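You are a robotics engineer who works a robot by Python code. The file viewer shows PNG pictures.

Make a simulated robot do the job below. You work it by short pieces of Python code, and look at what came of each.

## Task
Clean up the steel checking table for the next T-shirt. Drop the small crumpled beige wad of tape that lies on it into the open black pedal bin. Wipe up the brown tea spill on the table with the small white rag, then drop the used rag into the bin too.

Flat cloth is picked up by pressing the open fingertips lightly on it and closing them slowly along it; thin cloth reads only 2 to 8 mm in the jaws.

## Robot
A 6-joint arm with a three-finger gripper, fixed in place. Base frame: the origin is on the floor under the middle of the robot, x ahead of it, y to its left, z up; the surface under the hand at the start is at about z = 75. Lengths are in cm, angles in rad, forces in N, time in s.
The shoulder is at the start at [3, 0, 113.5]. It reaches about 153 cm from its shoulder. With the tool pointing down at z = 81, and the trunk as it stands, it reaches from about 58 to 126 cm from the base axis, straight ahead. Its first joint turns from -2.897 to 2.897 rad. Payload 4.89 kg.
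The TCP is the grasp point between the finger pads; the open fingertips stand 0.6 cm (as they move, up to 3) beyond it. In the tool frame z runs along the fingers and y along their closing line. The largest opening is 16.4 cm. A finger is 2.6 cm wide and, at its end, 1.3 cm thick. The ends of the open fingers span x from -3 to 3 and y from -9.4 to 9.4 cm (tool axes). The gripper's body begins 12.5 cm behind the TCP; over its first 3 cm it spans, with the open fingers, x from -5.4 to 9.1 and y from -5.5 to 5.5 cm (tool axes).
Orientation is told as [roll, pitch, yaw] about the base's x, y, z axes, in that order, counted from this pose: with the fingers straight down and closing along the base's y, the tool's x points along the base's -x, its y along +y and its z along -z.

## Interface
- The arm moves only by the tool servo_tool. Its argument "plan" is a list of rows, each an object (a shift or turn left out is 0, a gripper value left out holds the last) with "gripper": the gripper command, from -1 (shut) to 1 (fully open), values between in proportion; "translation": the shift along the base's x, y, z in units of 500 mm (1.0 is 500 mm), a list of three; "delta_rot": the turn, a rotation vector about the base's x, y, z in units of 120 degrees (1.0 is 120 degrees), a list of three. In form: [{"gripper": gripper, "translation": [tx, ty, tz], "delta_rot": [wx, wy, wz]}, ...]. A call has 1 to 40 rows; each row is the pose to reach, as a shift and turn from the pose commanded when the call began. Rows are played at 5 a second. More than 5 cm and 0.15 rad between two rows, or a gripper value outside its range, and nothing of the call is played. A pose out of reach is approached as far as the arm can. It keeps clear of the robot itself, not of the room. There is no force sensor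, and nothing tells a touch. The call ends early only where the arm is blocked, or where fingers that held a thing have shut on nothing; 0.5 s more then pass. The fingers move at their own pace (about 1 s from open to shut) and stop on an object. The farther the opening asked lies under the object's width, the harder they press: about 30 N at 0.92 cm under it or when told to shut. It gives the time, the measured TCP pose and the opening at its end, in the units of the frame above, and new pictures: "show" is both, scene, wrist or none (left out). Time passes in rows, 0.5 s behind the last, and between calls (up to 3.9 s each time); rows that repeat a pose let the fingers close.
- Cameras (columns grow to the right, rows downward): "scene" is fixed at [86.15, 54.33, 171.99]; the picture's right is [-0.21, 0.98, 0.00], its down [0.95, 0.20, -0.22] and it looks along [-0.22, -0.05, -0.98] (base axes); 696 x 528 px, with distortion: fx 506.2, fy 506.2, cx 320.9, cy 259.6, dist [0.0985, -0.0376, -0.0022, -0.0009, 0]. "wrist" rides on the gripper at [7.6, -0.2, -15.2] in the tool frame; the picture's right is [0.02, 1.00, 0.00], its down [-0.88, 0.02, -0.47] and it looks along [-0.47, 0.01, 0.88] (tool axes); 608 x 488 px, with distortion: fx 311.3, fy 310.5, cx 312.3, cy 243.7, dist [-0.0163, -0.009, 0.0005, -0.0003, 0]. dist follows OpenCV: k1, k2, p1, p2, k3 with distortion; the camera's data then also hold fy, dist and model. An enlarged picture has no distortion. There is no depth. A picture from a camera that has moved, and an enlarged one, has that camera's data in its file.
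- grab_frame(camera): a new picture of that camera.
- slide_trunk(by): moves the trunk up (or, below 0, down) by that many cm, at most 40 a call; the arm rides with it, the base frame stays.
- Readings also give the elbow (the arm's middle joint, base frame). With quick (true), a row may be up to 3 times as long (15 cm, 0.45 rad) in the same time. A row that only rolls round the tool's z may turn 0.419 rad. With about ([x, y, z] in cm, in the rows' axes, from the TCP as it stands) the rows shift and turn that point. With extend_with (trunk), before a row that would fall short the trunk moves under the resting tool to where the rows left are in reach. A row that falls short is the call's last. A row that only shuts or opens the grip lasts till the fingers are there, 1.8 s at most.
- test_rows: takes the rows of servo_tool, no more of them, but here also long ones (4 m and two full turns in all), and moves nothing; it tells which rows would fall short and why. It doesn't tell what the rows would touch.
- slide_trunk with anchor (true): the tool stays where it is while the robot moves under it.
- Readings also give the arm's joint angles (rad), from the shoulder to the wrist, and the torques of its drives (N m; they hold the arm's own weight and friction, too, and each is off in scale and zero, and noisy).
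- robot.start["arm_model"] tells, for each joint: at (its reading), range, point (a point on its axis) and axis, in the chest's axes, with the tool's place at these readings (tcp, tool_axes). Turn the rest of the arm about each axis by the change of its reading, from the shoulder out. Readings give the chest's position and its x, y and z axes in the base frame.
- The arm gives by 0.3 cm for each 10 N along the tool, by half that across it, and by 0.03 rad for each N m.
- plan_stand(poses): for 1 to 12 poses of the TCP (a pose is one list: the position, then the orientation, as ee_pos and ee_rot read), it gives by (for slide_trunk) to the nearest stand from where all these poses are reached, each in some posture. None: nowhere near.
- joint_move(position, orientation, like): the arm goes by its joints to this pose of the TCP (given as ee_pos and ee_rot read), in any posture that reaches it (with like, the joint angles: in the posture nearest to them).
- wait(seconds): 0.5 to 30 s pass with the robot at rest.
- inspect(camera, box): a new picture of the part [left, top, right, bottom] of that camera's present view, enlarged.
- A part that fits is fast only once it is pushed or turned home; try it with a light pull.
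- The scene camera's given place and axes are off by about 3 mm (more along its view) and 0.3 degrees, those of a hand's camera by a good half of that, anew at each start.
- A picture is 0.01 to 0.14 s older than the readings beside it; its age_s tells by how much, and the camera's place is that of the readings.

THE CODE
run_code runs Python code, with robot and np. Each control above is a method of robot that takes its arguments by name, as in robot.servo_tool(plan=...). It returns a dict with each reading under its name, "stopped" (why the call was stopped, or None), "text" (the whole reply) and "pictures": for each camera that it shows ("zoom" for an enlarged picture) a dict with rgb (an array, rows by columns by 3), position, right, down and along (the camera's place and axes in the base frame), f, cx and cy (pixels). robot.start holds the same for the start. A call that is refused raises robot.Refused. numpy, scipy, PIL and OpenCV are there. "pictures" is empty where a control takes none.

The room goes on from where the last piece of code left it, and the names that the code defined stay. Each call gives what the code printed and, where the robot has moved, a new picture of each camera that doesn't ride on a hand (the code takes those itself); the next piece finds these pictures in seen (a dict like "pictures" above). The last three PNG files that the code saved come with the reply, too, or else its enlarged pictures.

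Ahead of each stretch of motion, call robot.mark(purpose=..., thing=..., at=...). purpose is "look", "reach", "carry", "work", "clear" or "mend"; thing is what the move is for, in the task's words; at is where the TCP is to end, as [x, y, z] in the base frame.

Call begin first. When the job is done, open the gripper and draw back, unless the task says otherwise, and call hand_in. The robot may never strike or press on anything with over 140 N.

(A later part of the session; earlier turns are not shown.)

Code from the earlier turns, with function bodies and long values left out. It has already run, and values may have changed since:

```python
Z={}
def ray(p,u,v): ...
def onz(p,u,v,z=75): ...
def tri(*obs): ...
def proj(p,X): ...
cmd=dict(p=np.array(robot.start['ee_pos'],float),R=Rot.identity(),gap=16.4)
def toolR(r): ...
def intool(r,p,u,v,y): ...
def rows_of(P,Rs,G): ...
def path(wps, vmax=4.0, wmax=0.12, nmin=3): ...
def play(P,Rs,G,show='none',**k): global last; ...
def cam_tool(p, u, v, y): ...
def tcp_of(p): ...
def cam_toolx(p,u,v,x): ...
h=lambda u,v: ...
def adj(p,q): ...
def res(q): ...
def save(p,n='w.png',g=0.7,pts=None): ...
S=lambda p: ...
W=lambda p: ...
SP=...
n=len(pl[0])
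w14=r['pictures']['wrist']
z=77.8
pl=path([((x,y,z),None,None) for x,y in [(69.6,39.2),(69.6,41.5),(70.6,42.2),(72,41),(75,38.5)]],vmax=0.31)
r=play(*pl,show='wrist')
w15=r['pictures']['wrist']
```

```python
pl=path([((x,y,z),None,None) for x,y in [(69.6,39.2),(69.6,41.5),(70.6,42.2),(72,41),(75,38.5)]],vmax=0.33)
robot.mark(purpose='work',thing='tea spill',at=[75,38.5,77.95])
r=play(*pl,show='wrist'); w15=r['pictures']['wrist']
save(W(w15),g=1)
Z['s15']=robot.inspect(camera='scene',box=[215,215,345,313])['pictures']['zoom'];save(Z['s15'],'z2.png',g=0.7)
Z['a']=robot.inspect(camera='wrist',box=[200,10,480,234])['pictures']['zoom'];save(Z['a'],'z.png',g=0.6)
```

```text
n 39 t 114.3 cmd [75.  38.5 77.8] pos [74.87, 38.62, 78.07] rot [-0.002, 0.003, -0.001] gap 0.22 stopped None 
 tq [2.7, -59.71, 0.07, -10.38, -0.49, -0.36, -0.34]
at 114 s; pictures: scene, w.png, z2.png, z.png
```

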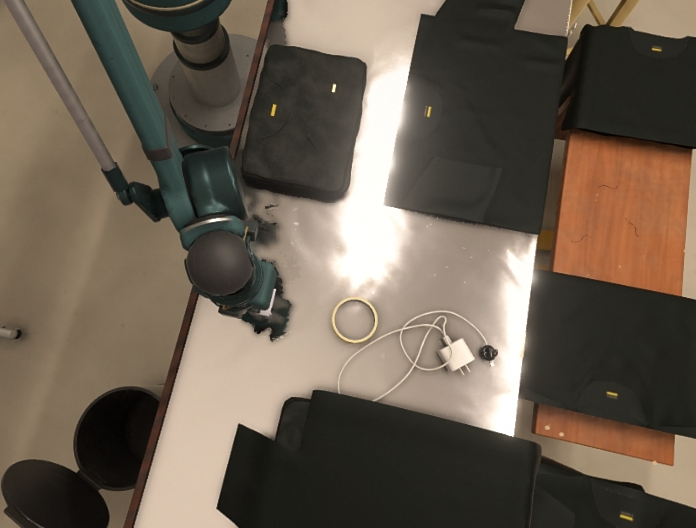

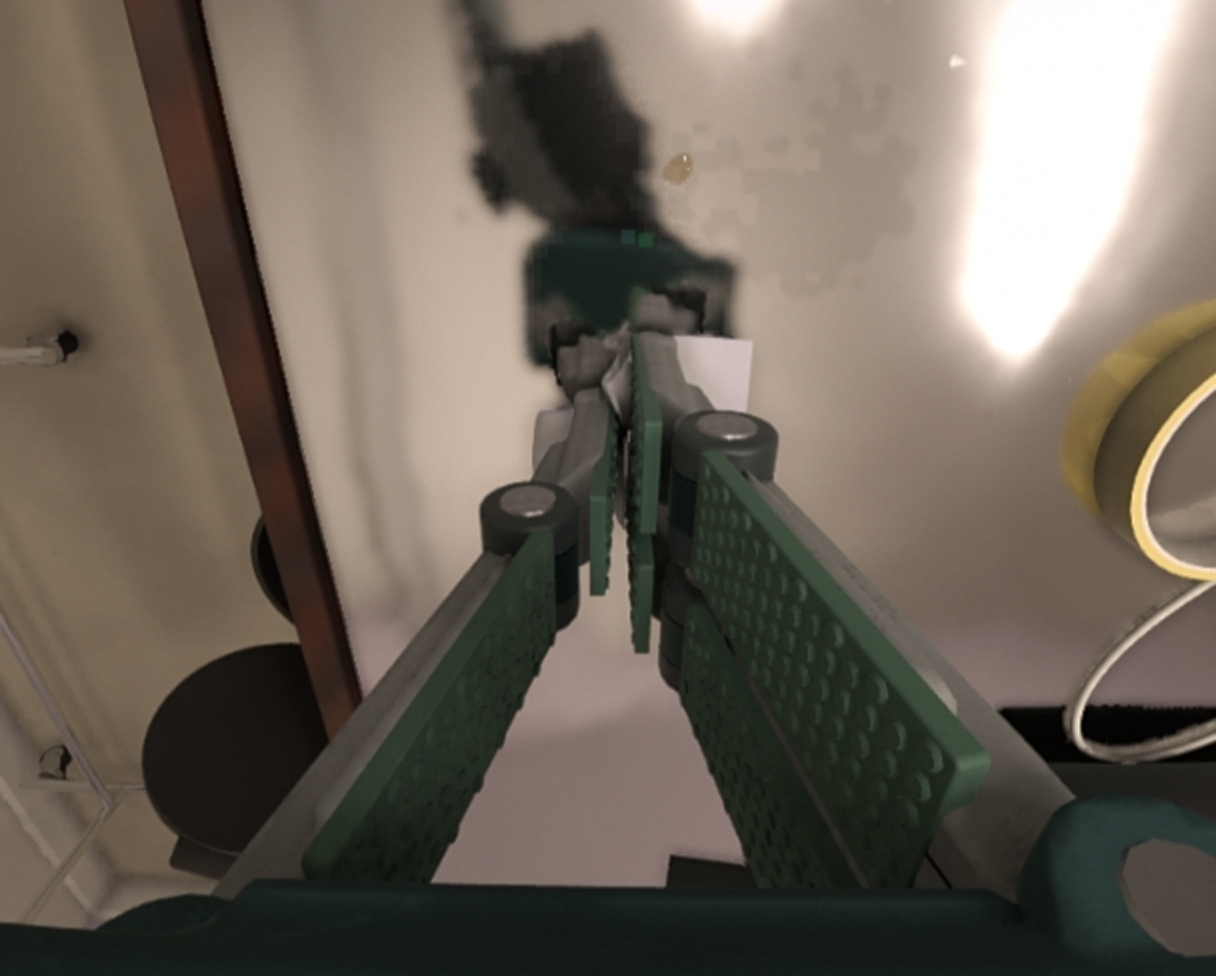

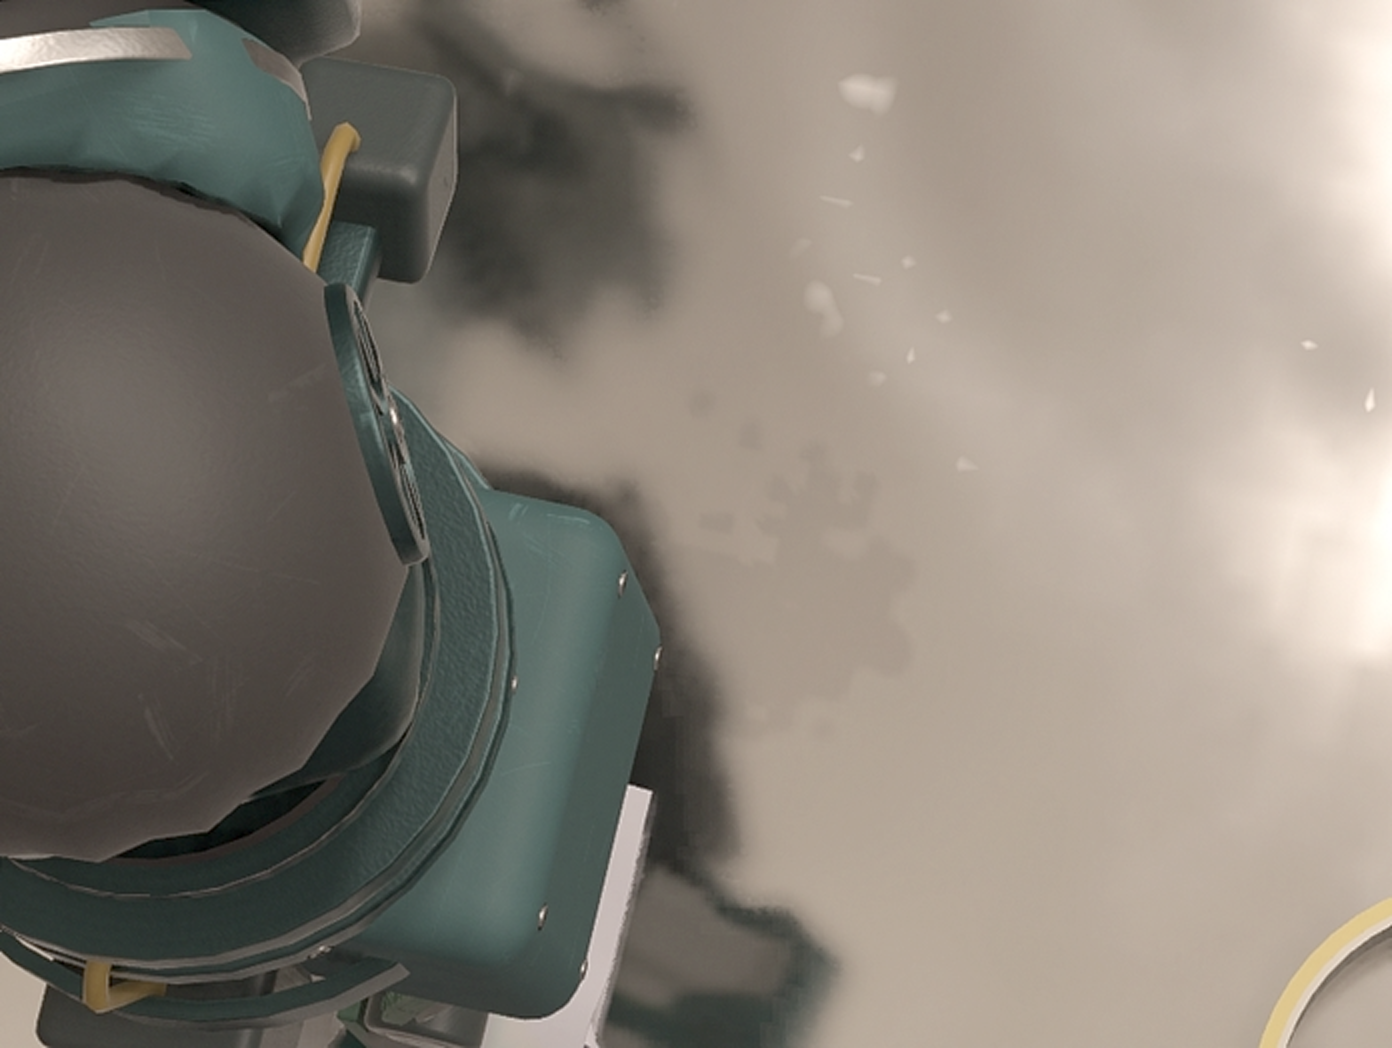

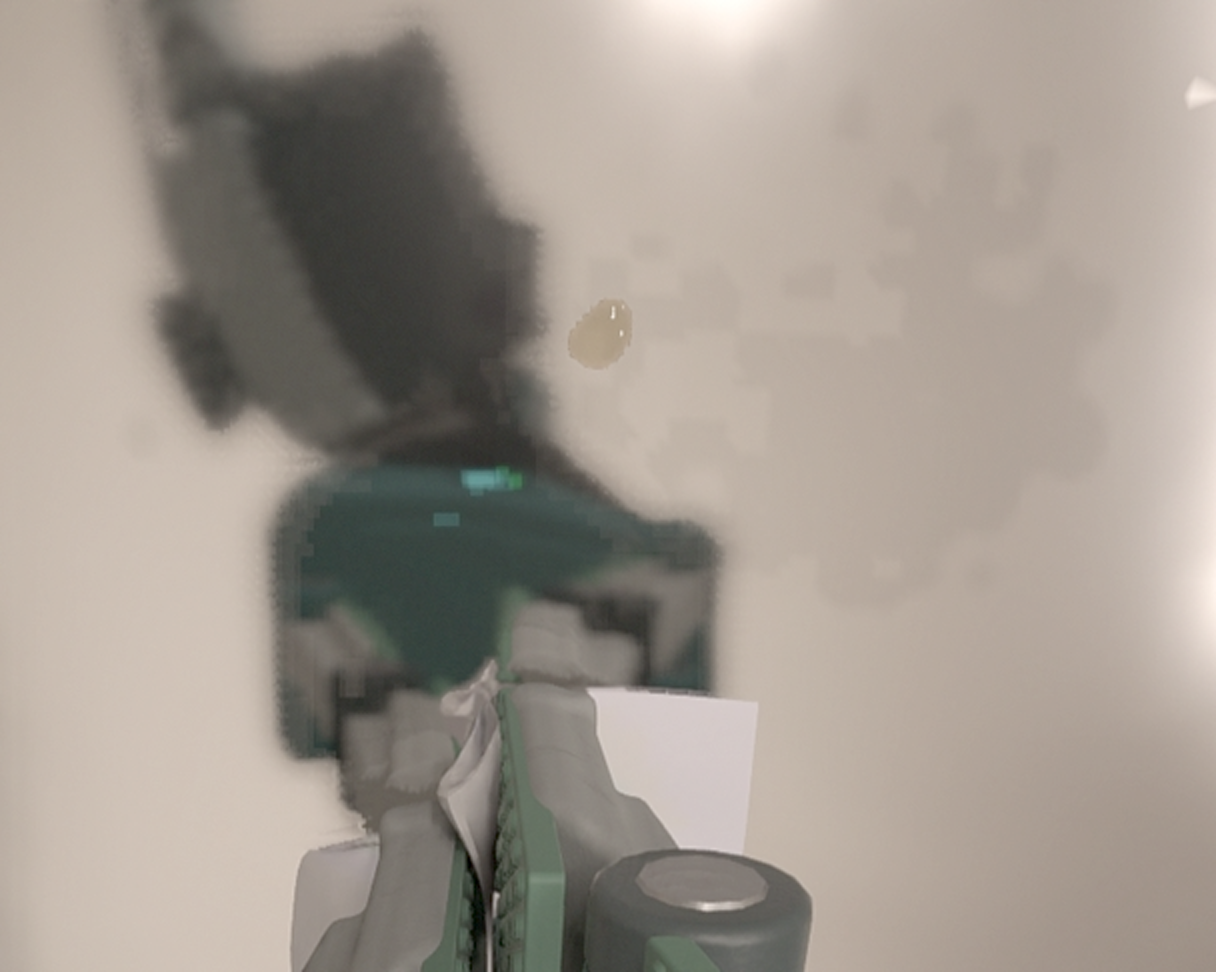

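```python
print(onz(W(w15),*h(678,168)),[onz(S(Z['s15']),*h(*q)) for q in [(703,402),(870,480),(910,570),(900,660),(780,730)]])
z=77.75
robot.mark(purpose='work',thing='tea spill',at=[76,43,77.95])
r=play(*path([((x,y,z),None,None) for x,y in [(71,36.6),(68.4,36.6)]],vmax=0.8))
assert not r['stopped']
pl=path([((x,y,z),None,None) for x,y in [(67.4,39),(66.6,42.3),(67.3,44.6),(70.5,44.4),(76,43)]],vmax=0.48)
r=play(*pl,show='wrist'); w16=r['pictures']['wrist']
save(W(w16),g=1)
Z['a']=robot.inspect(camera='wrist',box=[130,0,430,240])['pictures']['zoom'];save(Z['a'],'z.png',g=0.6)
```

```text
[67.73 39.76 75.  ] [array([65.  , 41.62, 75.  ]), array([65.81, 44.94, 75.  ]), array([67.3 , 46.02, 75.  ]), array([68.97, 46.2 , 75.  ]), array([70.68, 44.35, 75.  ])]
n 11 t 116.8 cmd [68.4  36.6  77.75] pos [68.59, 36.62, 77.95] rot [-0.001, -0.001, -0.002] gap 0.22 stopped None 
 tq [0.08, -57.02, -0.47, -8.3, 0.03, 0.52, -0.23]
n 39 t 124.9 cmd [76.   43.   77.75] pos [76.09, 43.09, 78.04] rot [-0.003, 0.001, -0.003] gap 0.22 stopped None 
 tq [3.55, -61.11, 0.3, -11.0, -0.6, -0.26, -0.32]
at 125 s; pictures: scene, w.png, z.png
```

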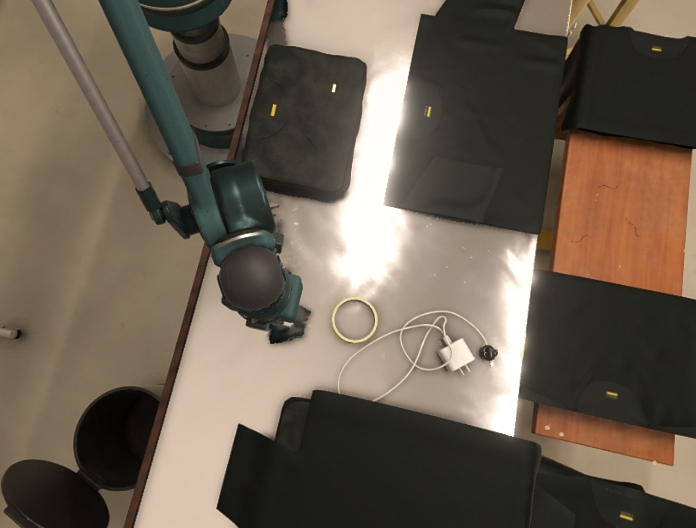

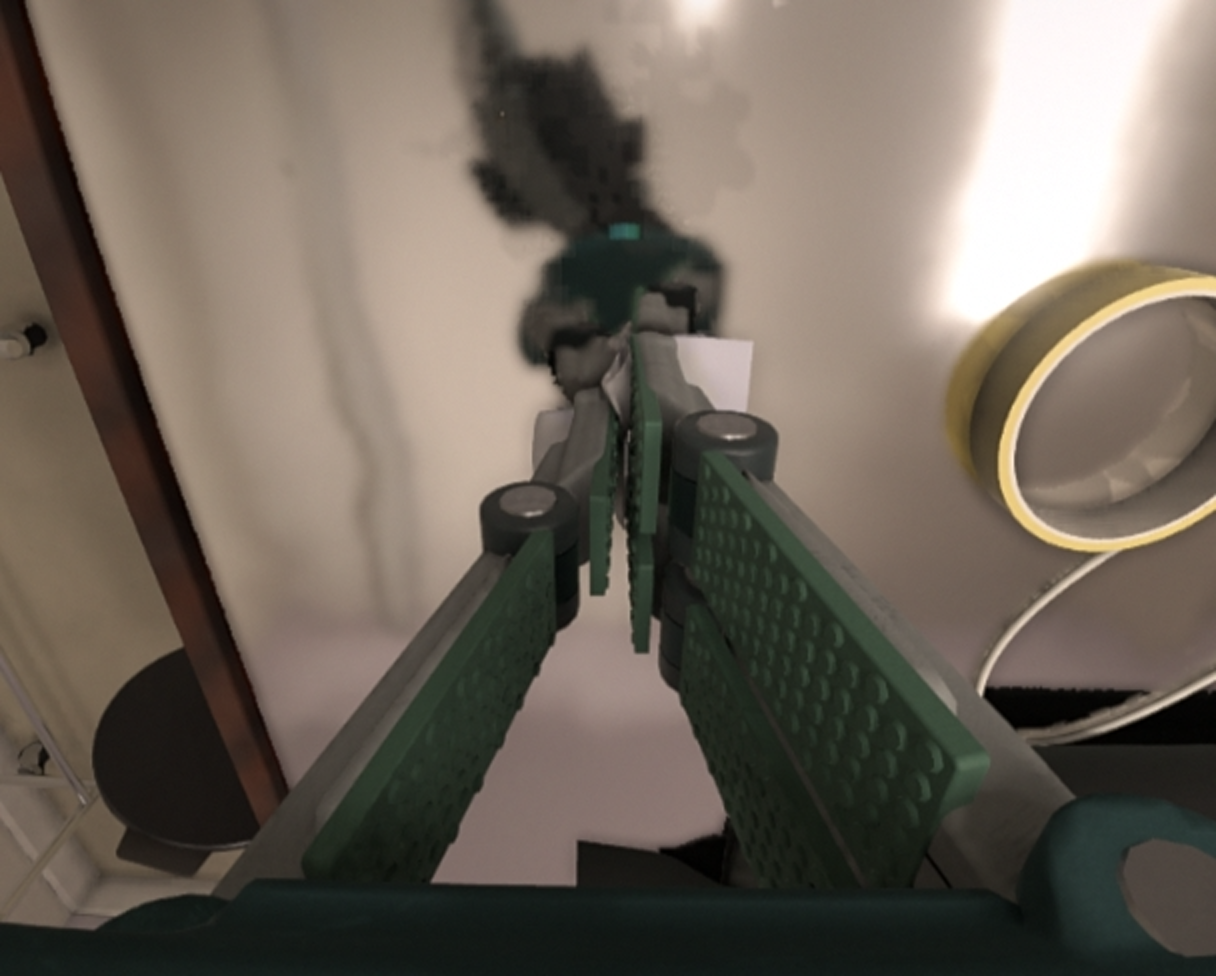

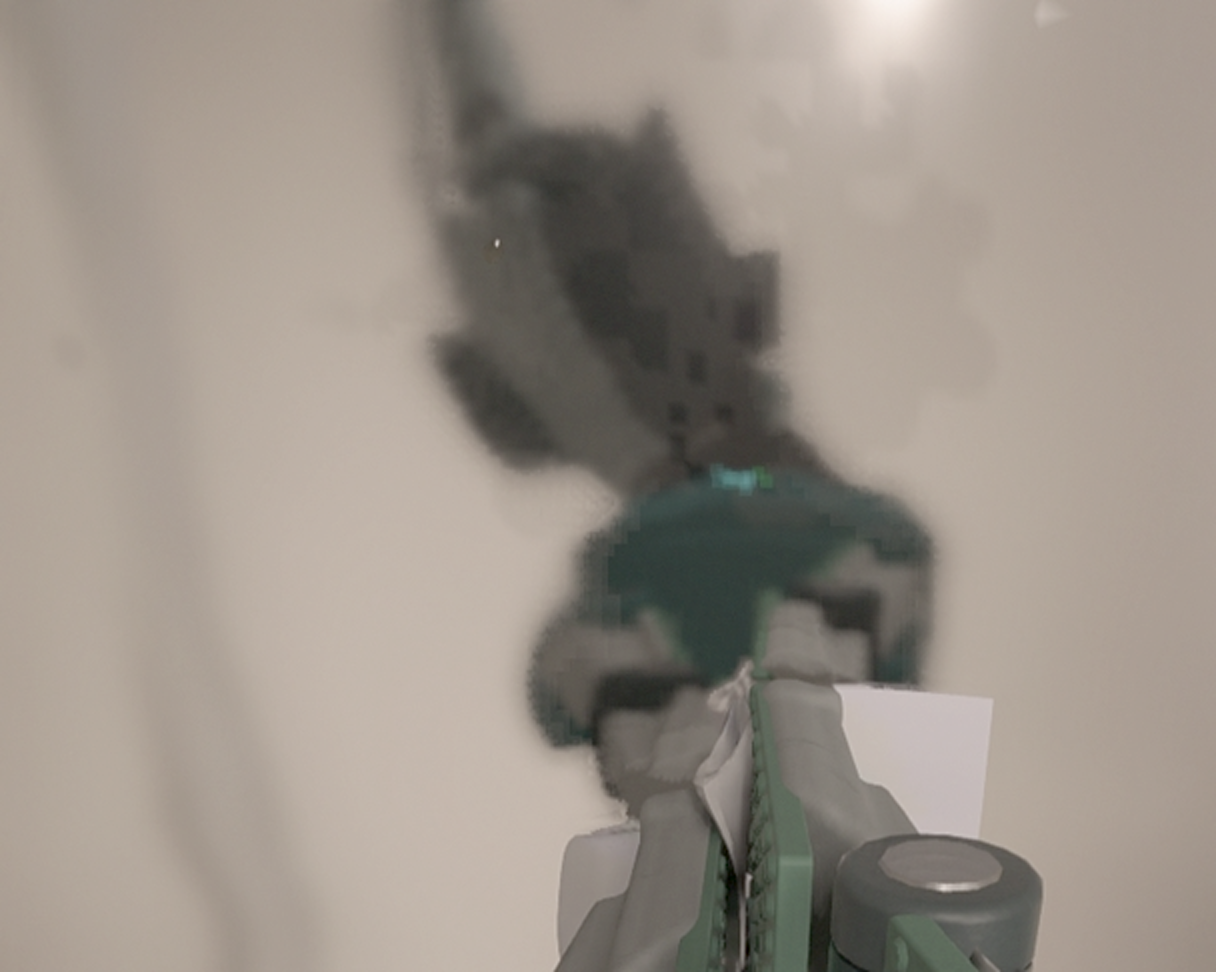

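```python
Z['a']=robot.inspect(camera='wrist',box=[215,15,345,119])['pictures']['zoom'];save(Z['a'],'z.png',g=0.6);print(Z['a']['f'])
```

```text
1409.2
at 125 s; pictures: z.png
```

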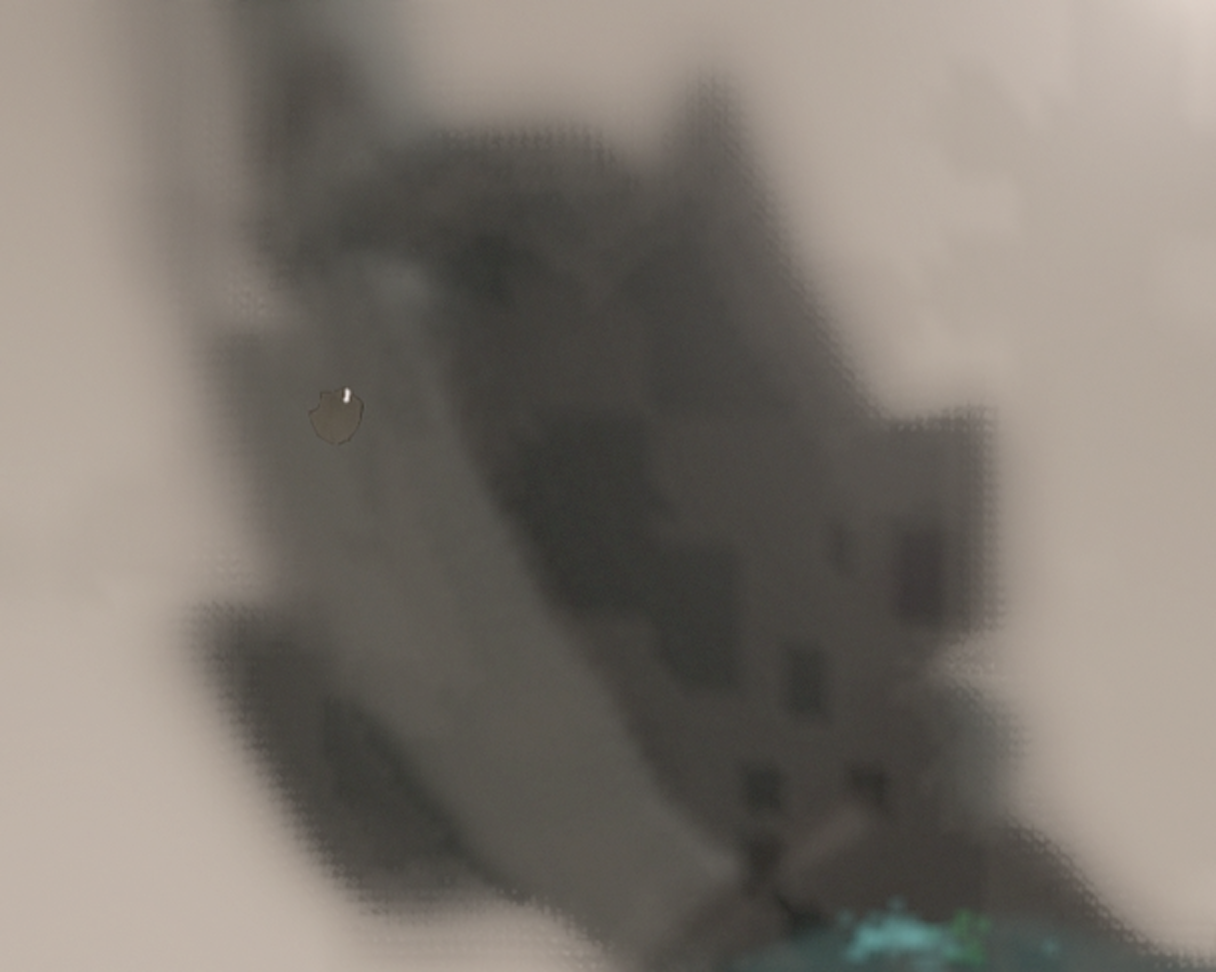

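```python
pl=path([((76.8,42.3,83),None,None),((86,33,88),None,None),((100,18,86),None,None),((108.6,9.6,75),None,None),((110.4,8.4,53.5),None,None)],vmax=4.0)
t=robot.test_rows(plan=rows_of(*pl))['text'];print(t);assert t.startswith('every')
robot.mark(purpose='carry',thing='used rag',at=[110.4,8.4,53.5])
r=play(*pl,show='wrist'); w17=r['pictures']['wrist']
save(w17,pts=[[r['ee_pos'][0],r['ee_pos'][1],33.5]])
Z['s17']=robot.inspect(camera='scene',box=[190,215,360,344])['pictures']['zoom'];save(Z['s17'],'z2.png',g=1)
```

```text
every row is in reach
n 22 t 129.8 cmd [110.4   8.4  53.5] pos [110.16, 8.35, 53.74] rot [-0.004, 0.001, -0.001] gap 0.22 stopped None 
 tq [0.88, -83.31, -0.36, -16.61, -0.13, 0.08, -0.25]
at 130 s; pictures: scene, w.png, z2.png
```

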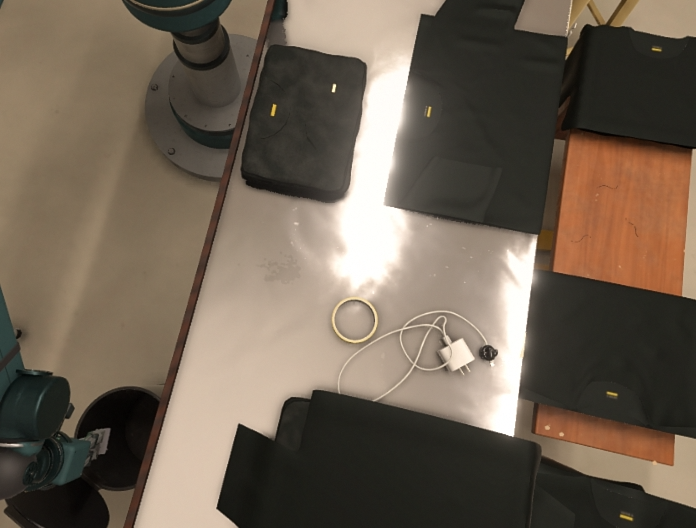

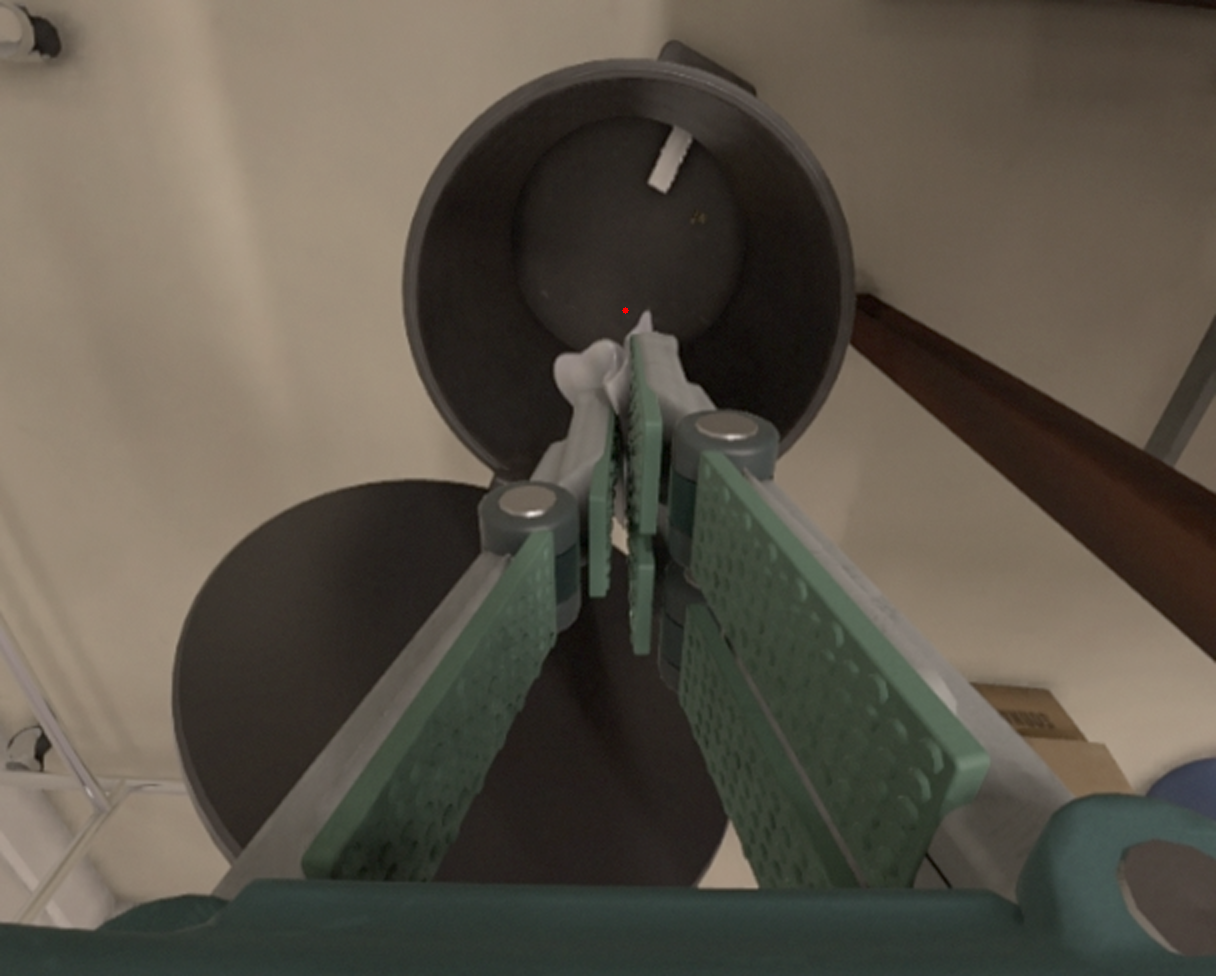

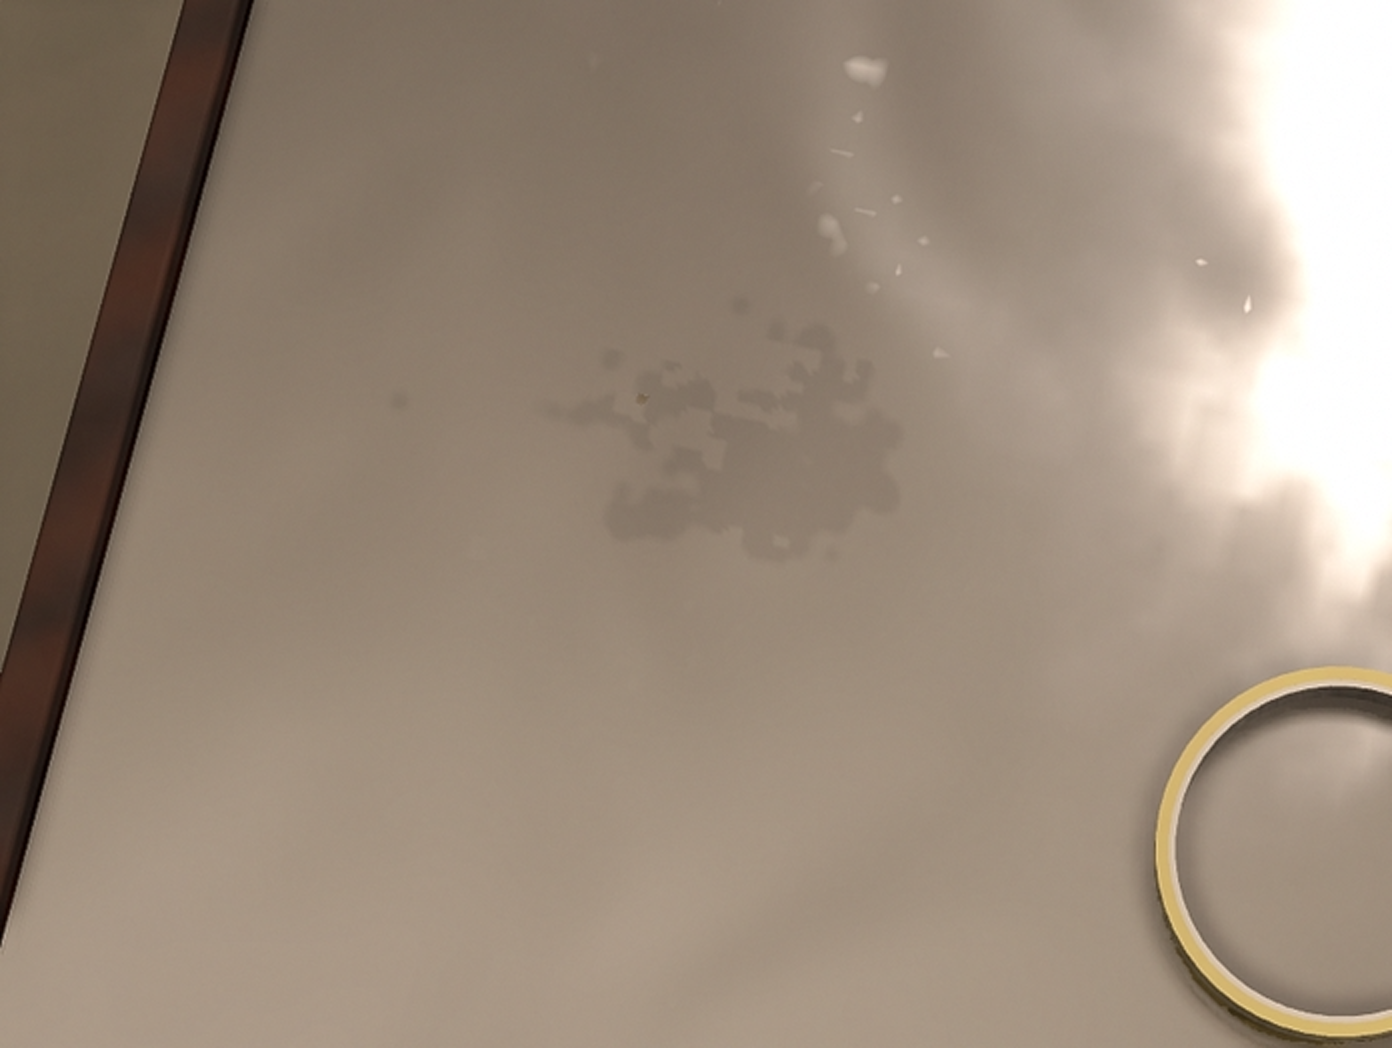

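```python
def contrast(p):
    a=p['rgb'].astype(float);m=a[225:250,375:425].mean((0,1));o=(a[225:250,460:490].mean((0,1))+a[225:250,255:285].mean((0,1)))/2
    return np.round(m/o,3).tolist()
print(contrast(Z['s17']))
for i in range(2):
    robot.wait(seconds=20)
    p=robot.inspect(camera='scene',box=[190,215,360,344])['pictures']['zoom'];print(contrast(p));save(p,f'z{i}.png',g=1)
```

```text
[0.921, 0.914, 0.913]
[0.921, 0.913, 0.913]
[0.922, 0.915, 0.913]
at 170 s; pictures: scene, z0.png, z1.png
```

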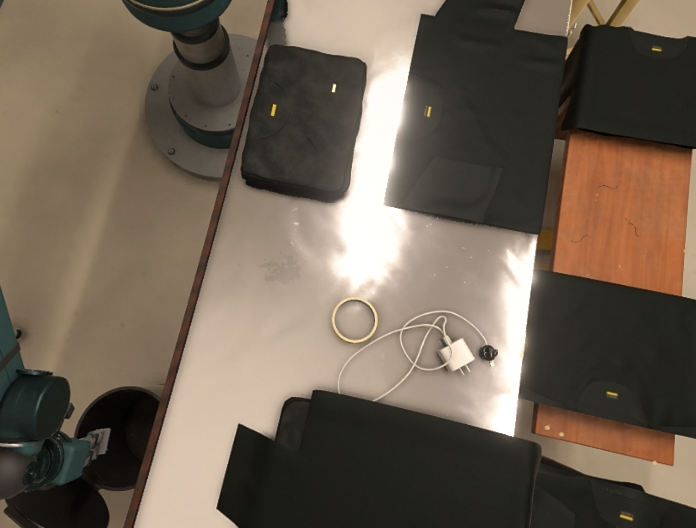

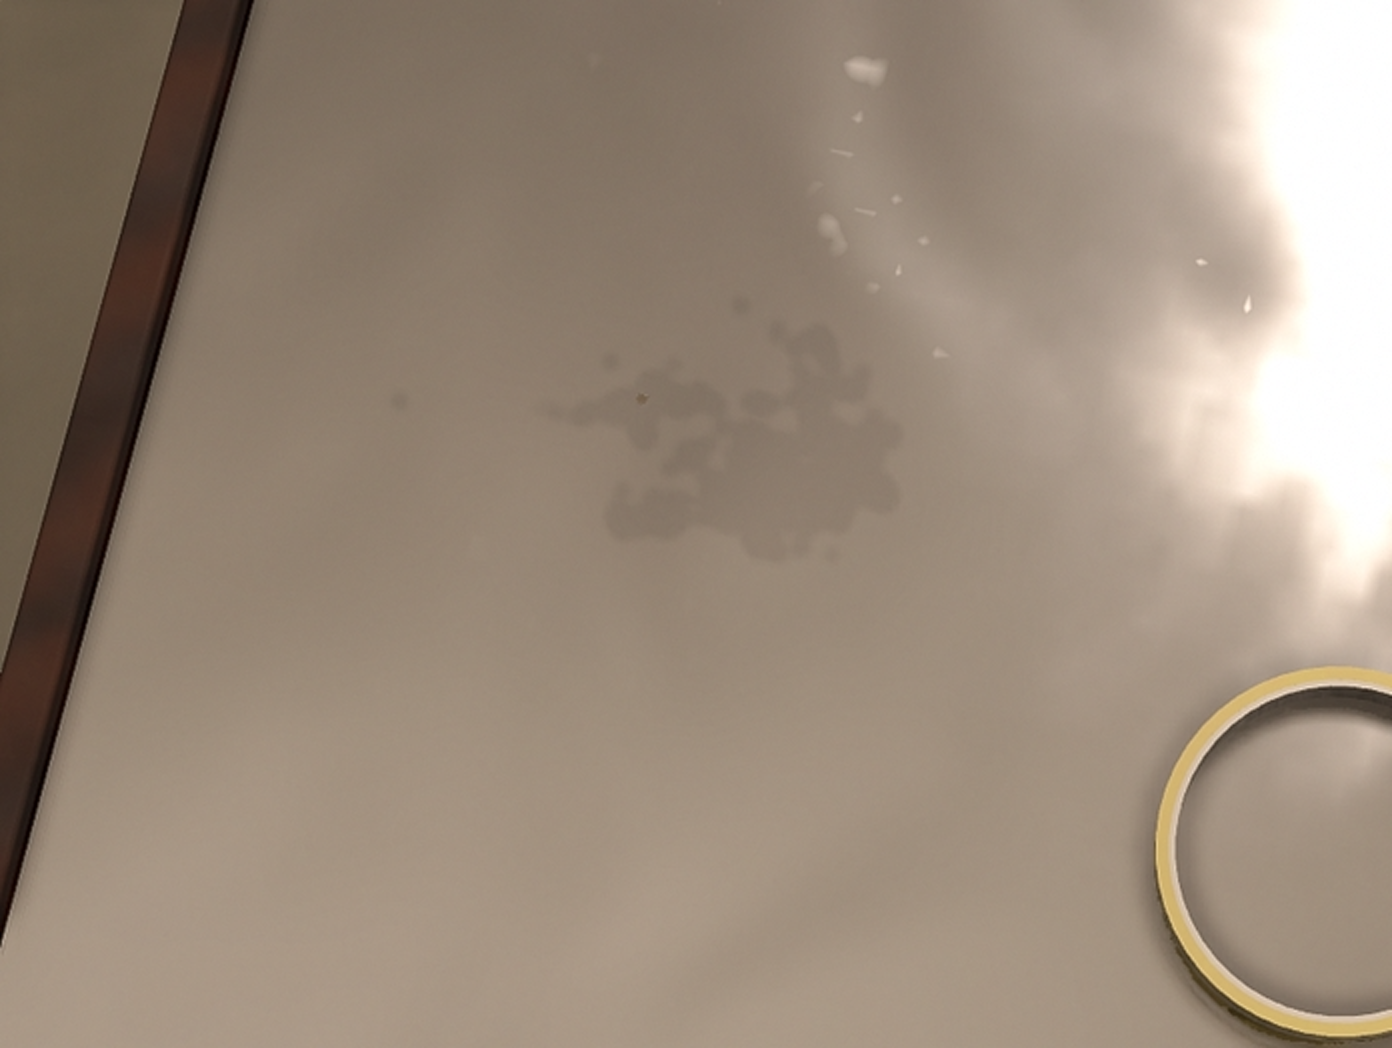

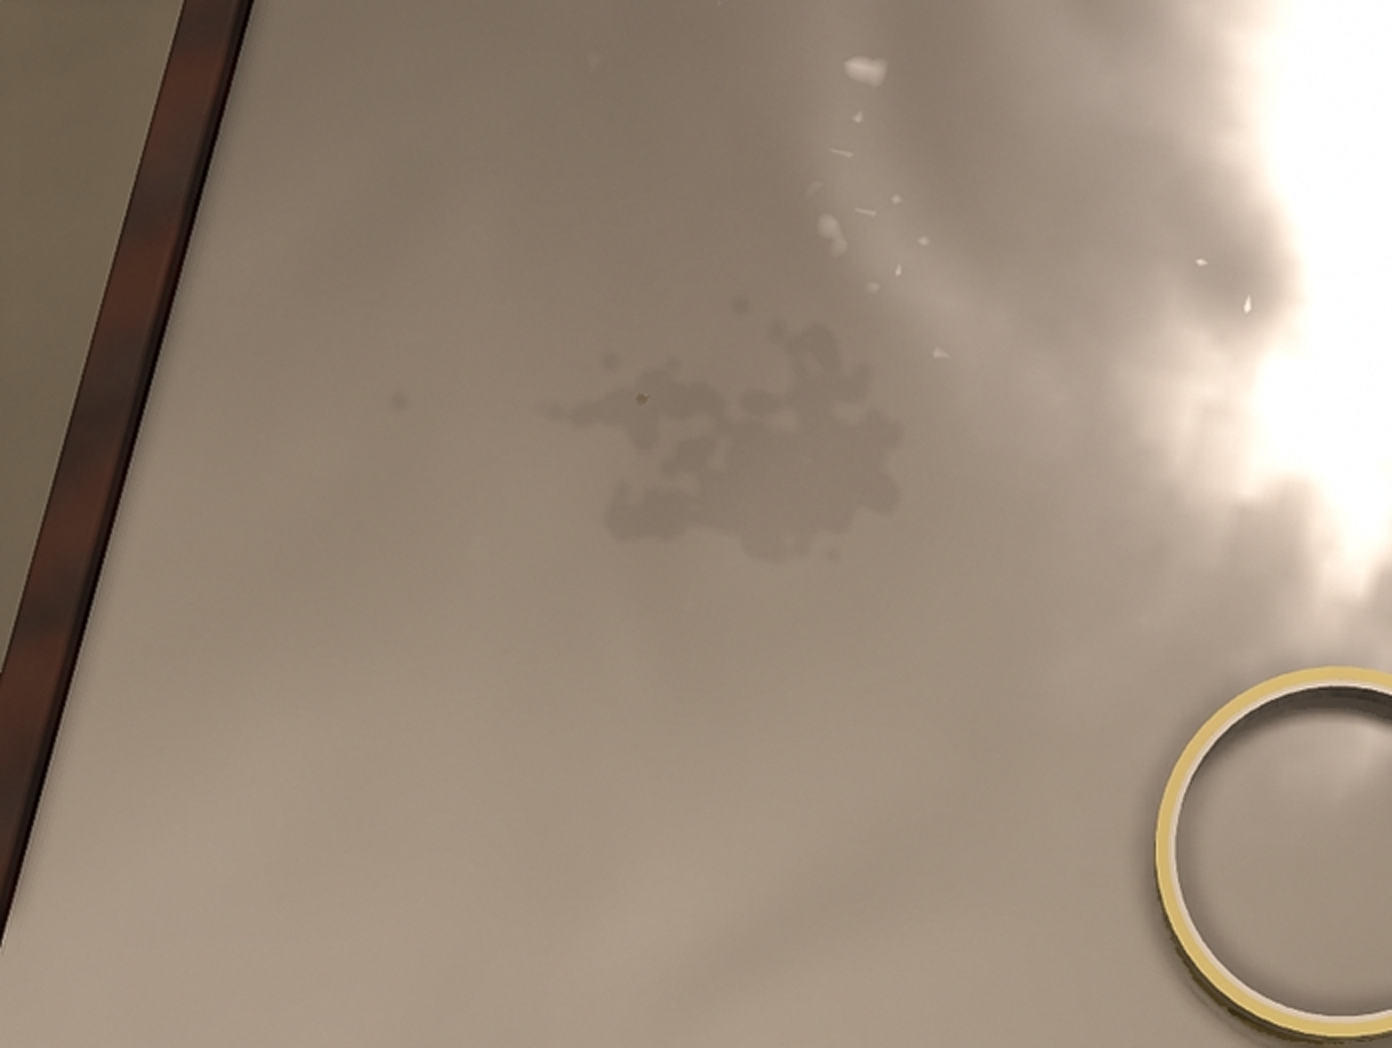

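```python
robot.mark(purpose='clear',thing='used rag',at=[110.4,8.4,53.5])
r=play([cmd['p']],[cmd['R']],[9.0],show='wrist'); w18=r['pictures']['wrist']
save(w18)
Z['b']=robot.inspect(camera='wrist',box=[222,42,402,186])['pictures']['zoom'];save(Z['b'],'z.png')
```

```text
n 1 t 171.4 cmd [110.4   8.4  53.5] pos [110.18, 8.36, 53.75] rot [-0.004, 0.001, -0.003] gap 8.98 stopped None 
 tq [1.22, -83.63, 0.04, -15.59, -0.09, -0.03, -0.07]
at 171 s; pictures: scene, w.png, z.png
```

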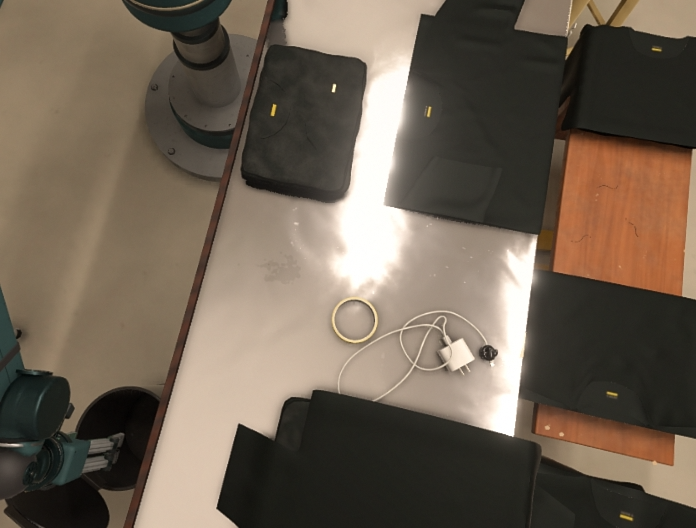

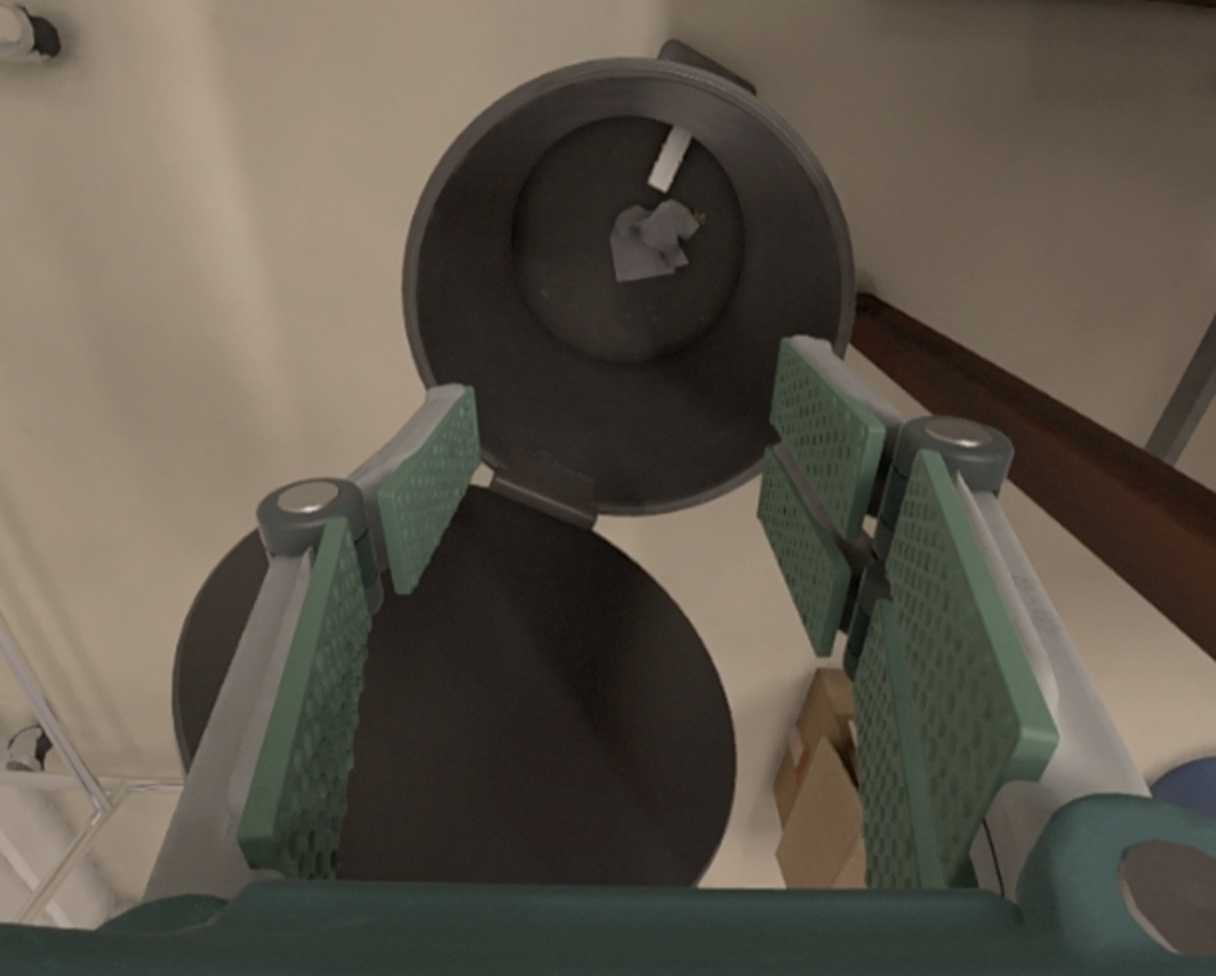

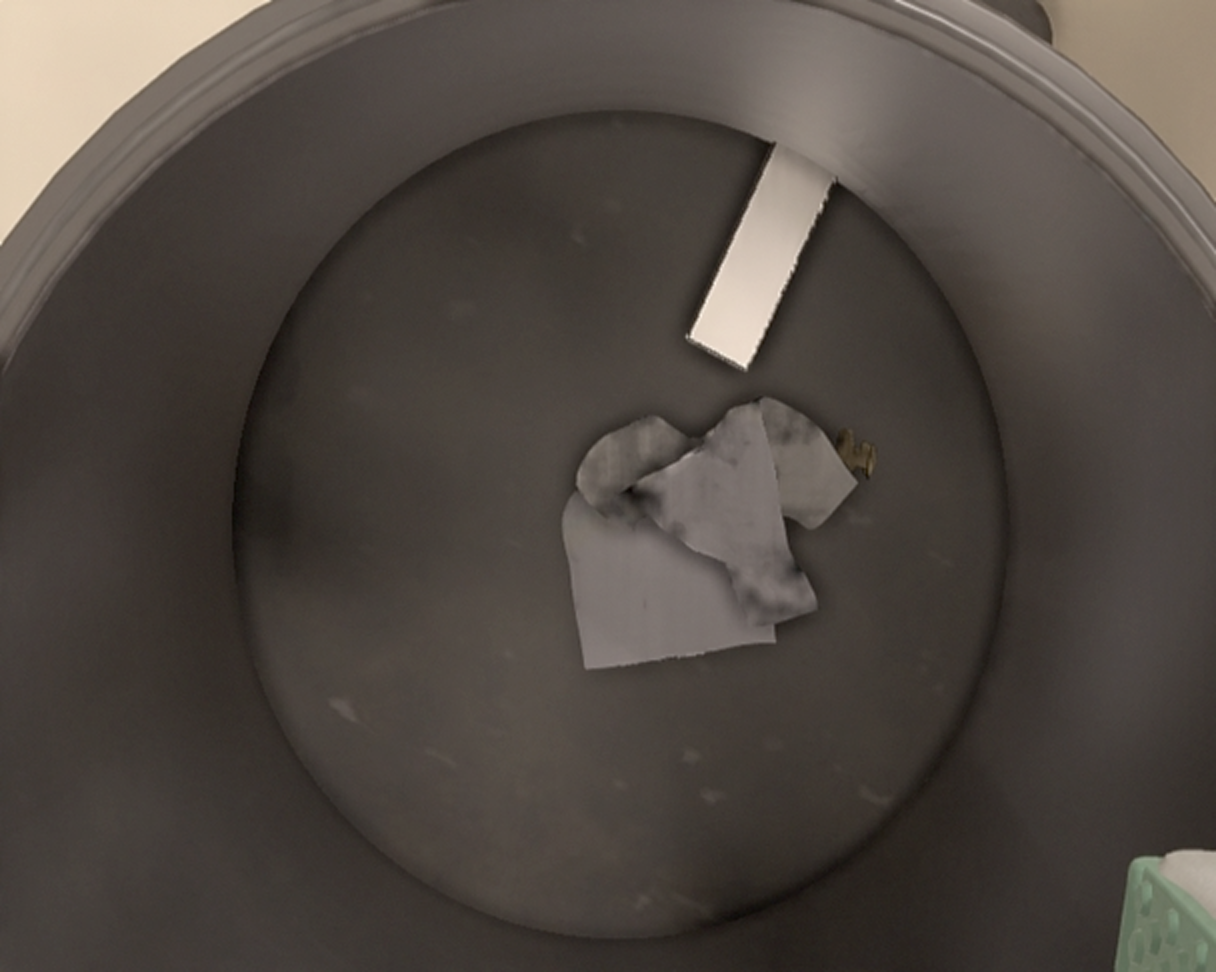

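```python
robot.mark(purpose='clear',thing='pedal bin',at=[98,7.5,86])
r=play(*path([((107,8.1,70),None,12.5),((98,7.5,86),None,16.4)],vmax=4.2),show='wrist')
save(r['pictures']['wrist'])
```

```text
n 11 t 174.1 cmd [98.   7.5 86. ] pos [97.84, 7.48, 85.89] rot [-0.002, -0.002, -0.002] gap 16.41 stopped None 
 tq [0.84, -70.84, -0.49, -15.89, 0.0, -0.03, -0.28]
at 174 s; pictures: scene, w.png
```

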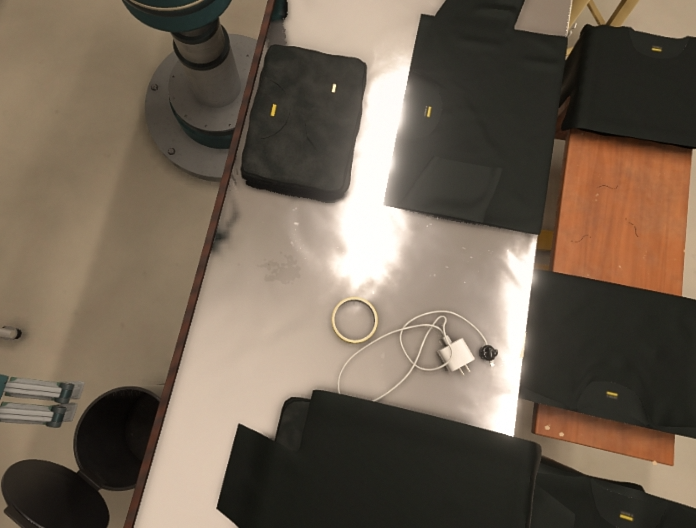

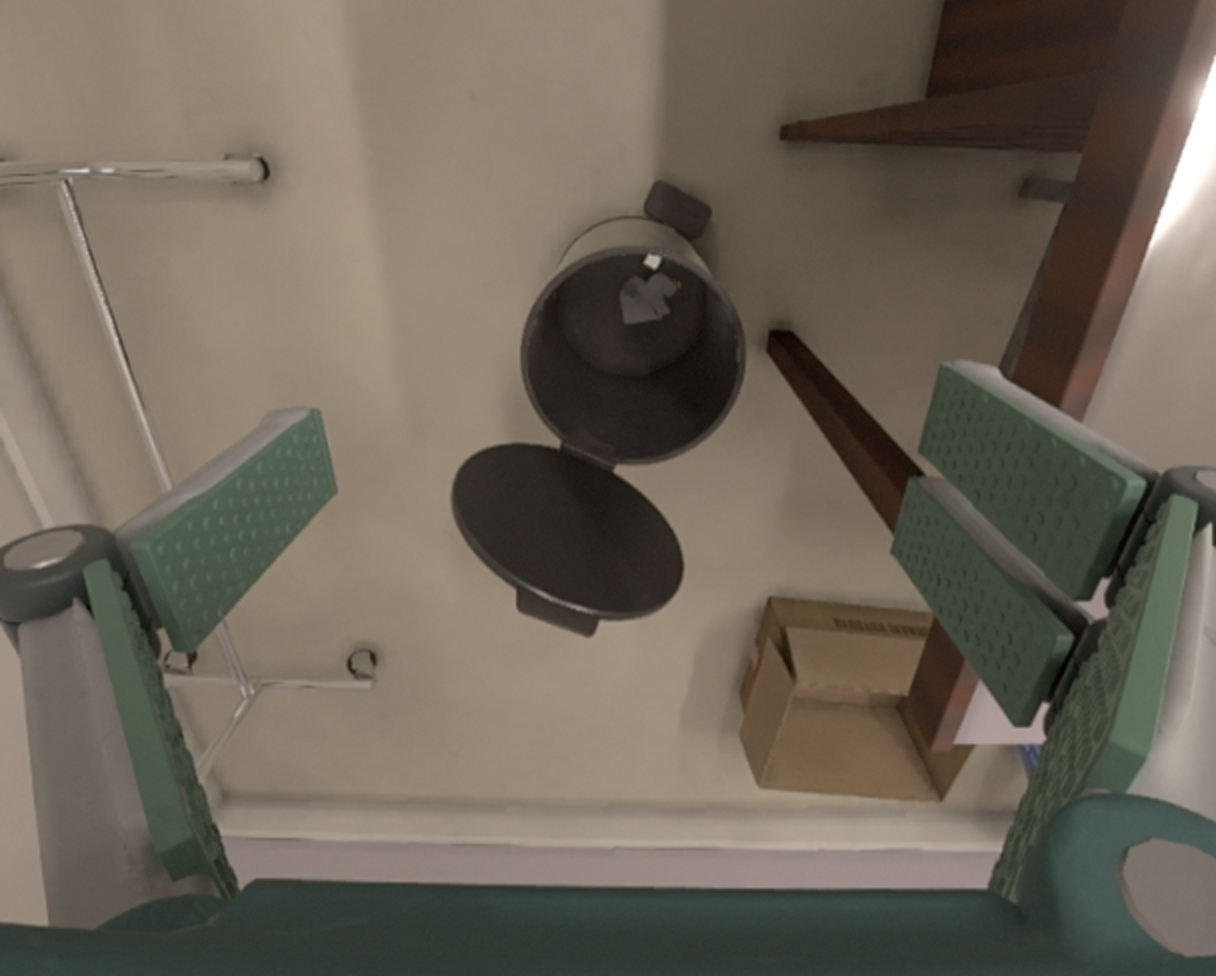

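Request:
hand_in()

```text
Handed in.
```

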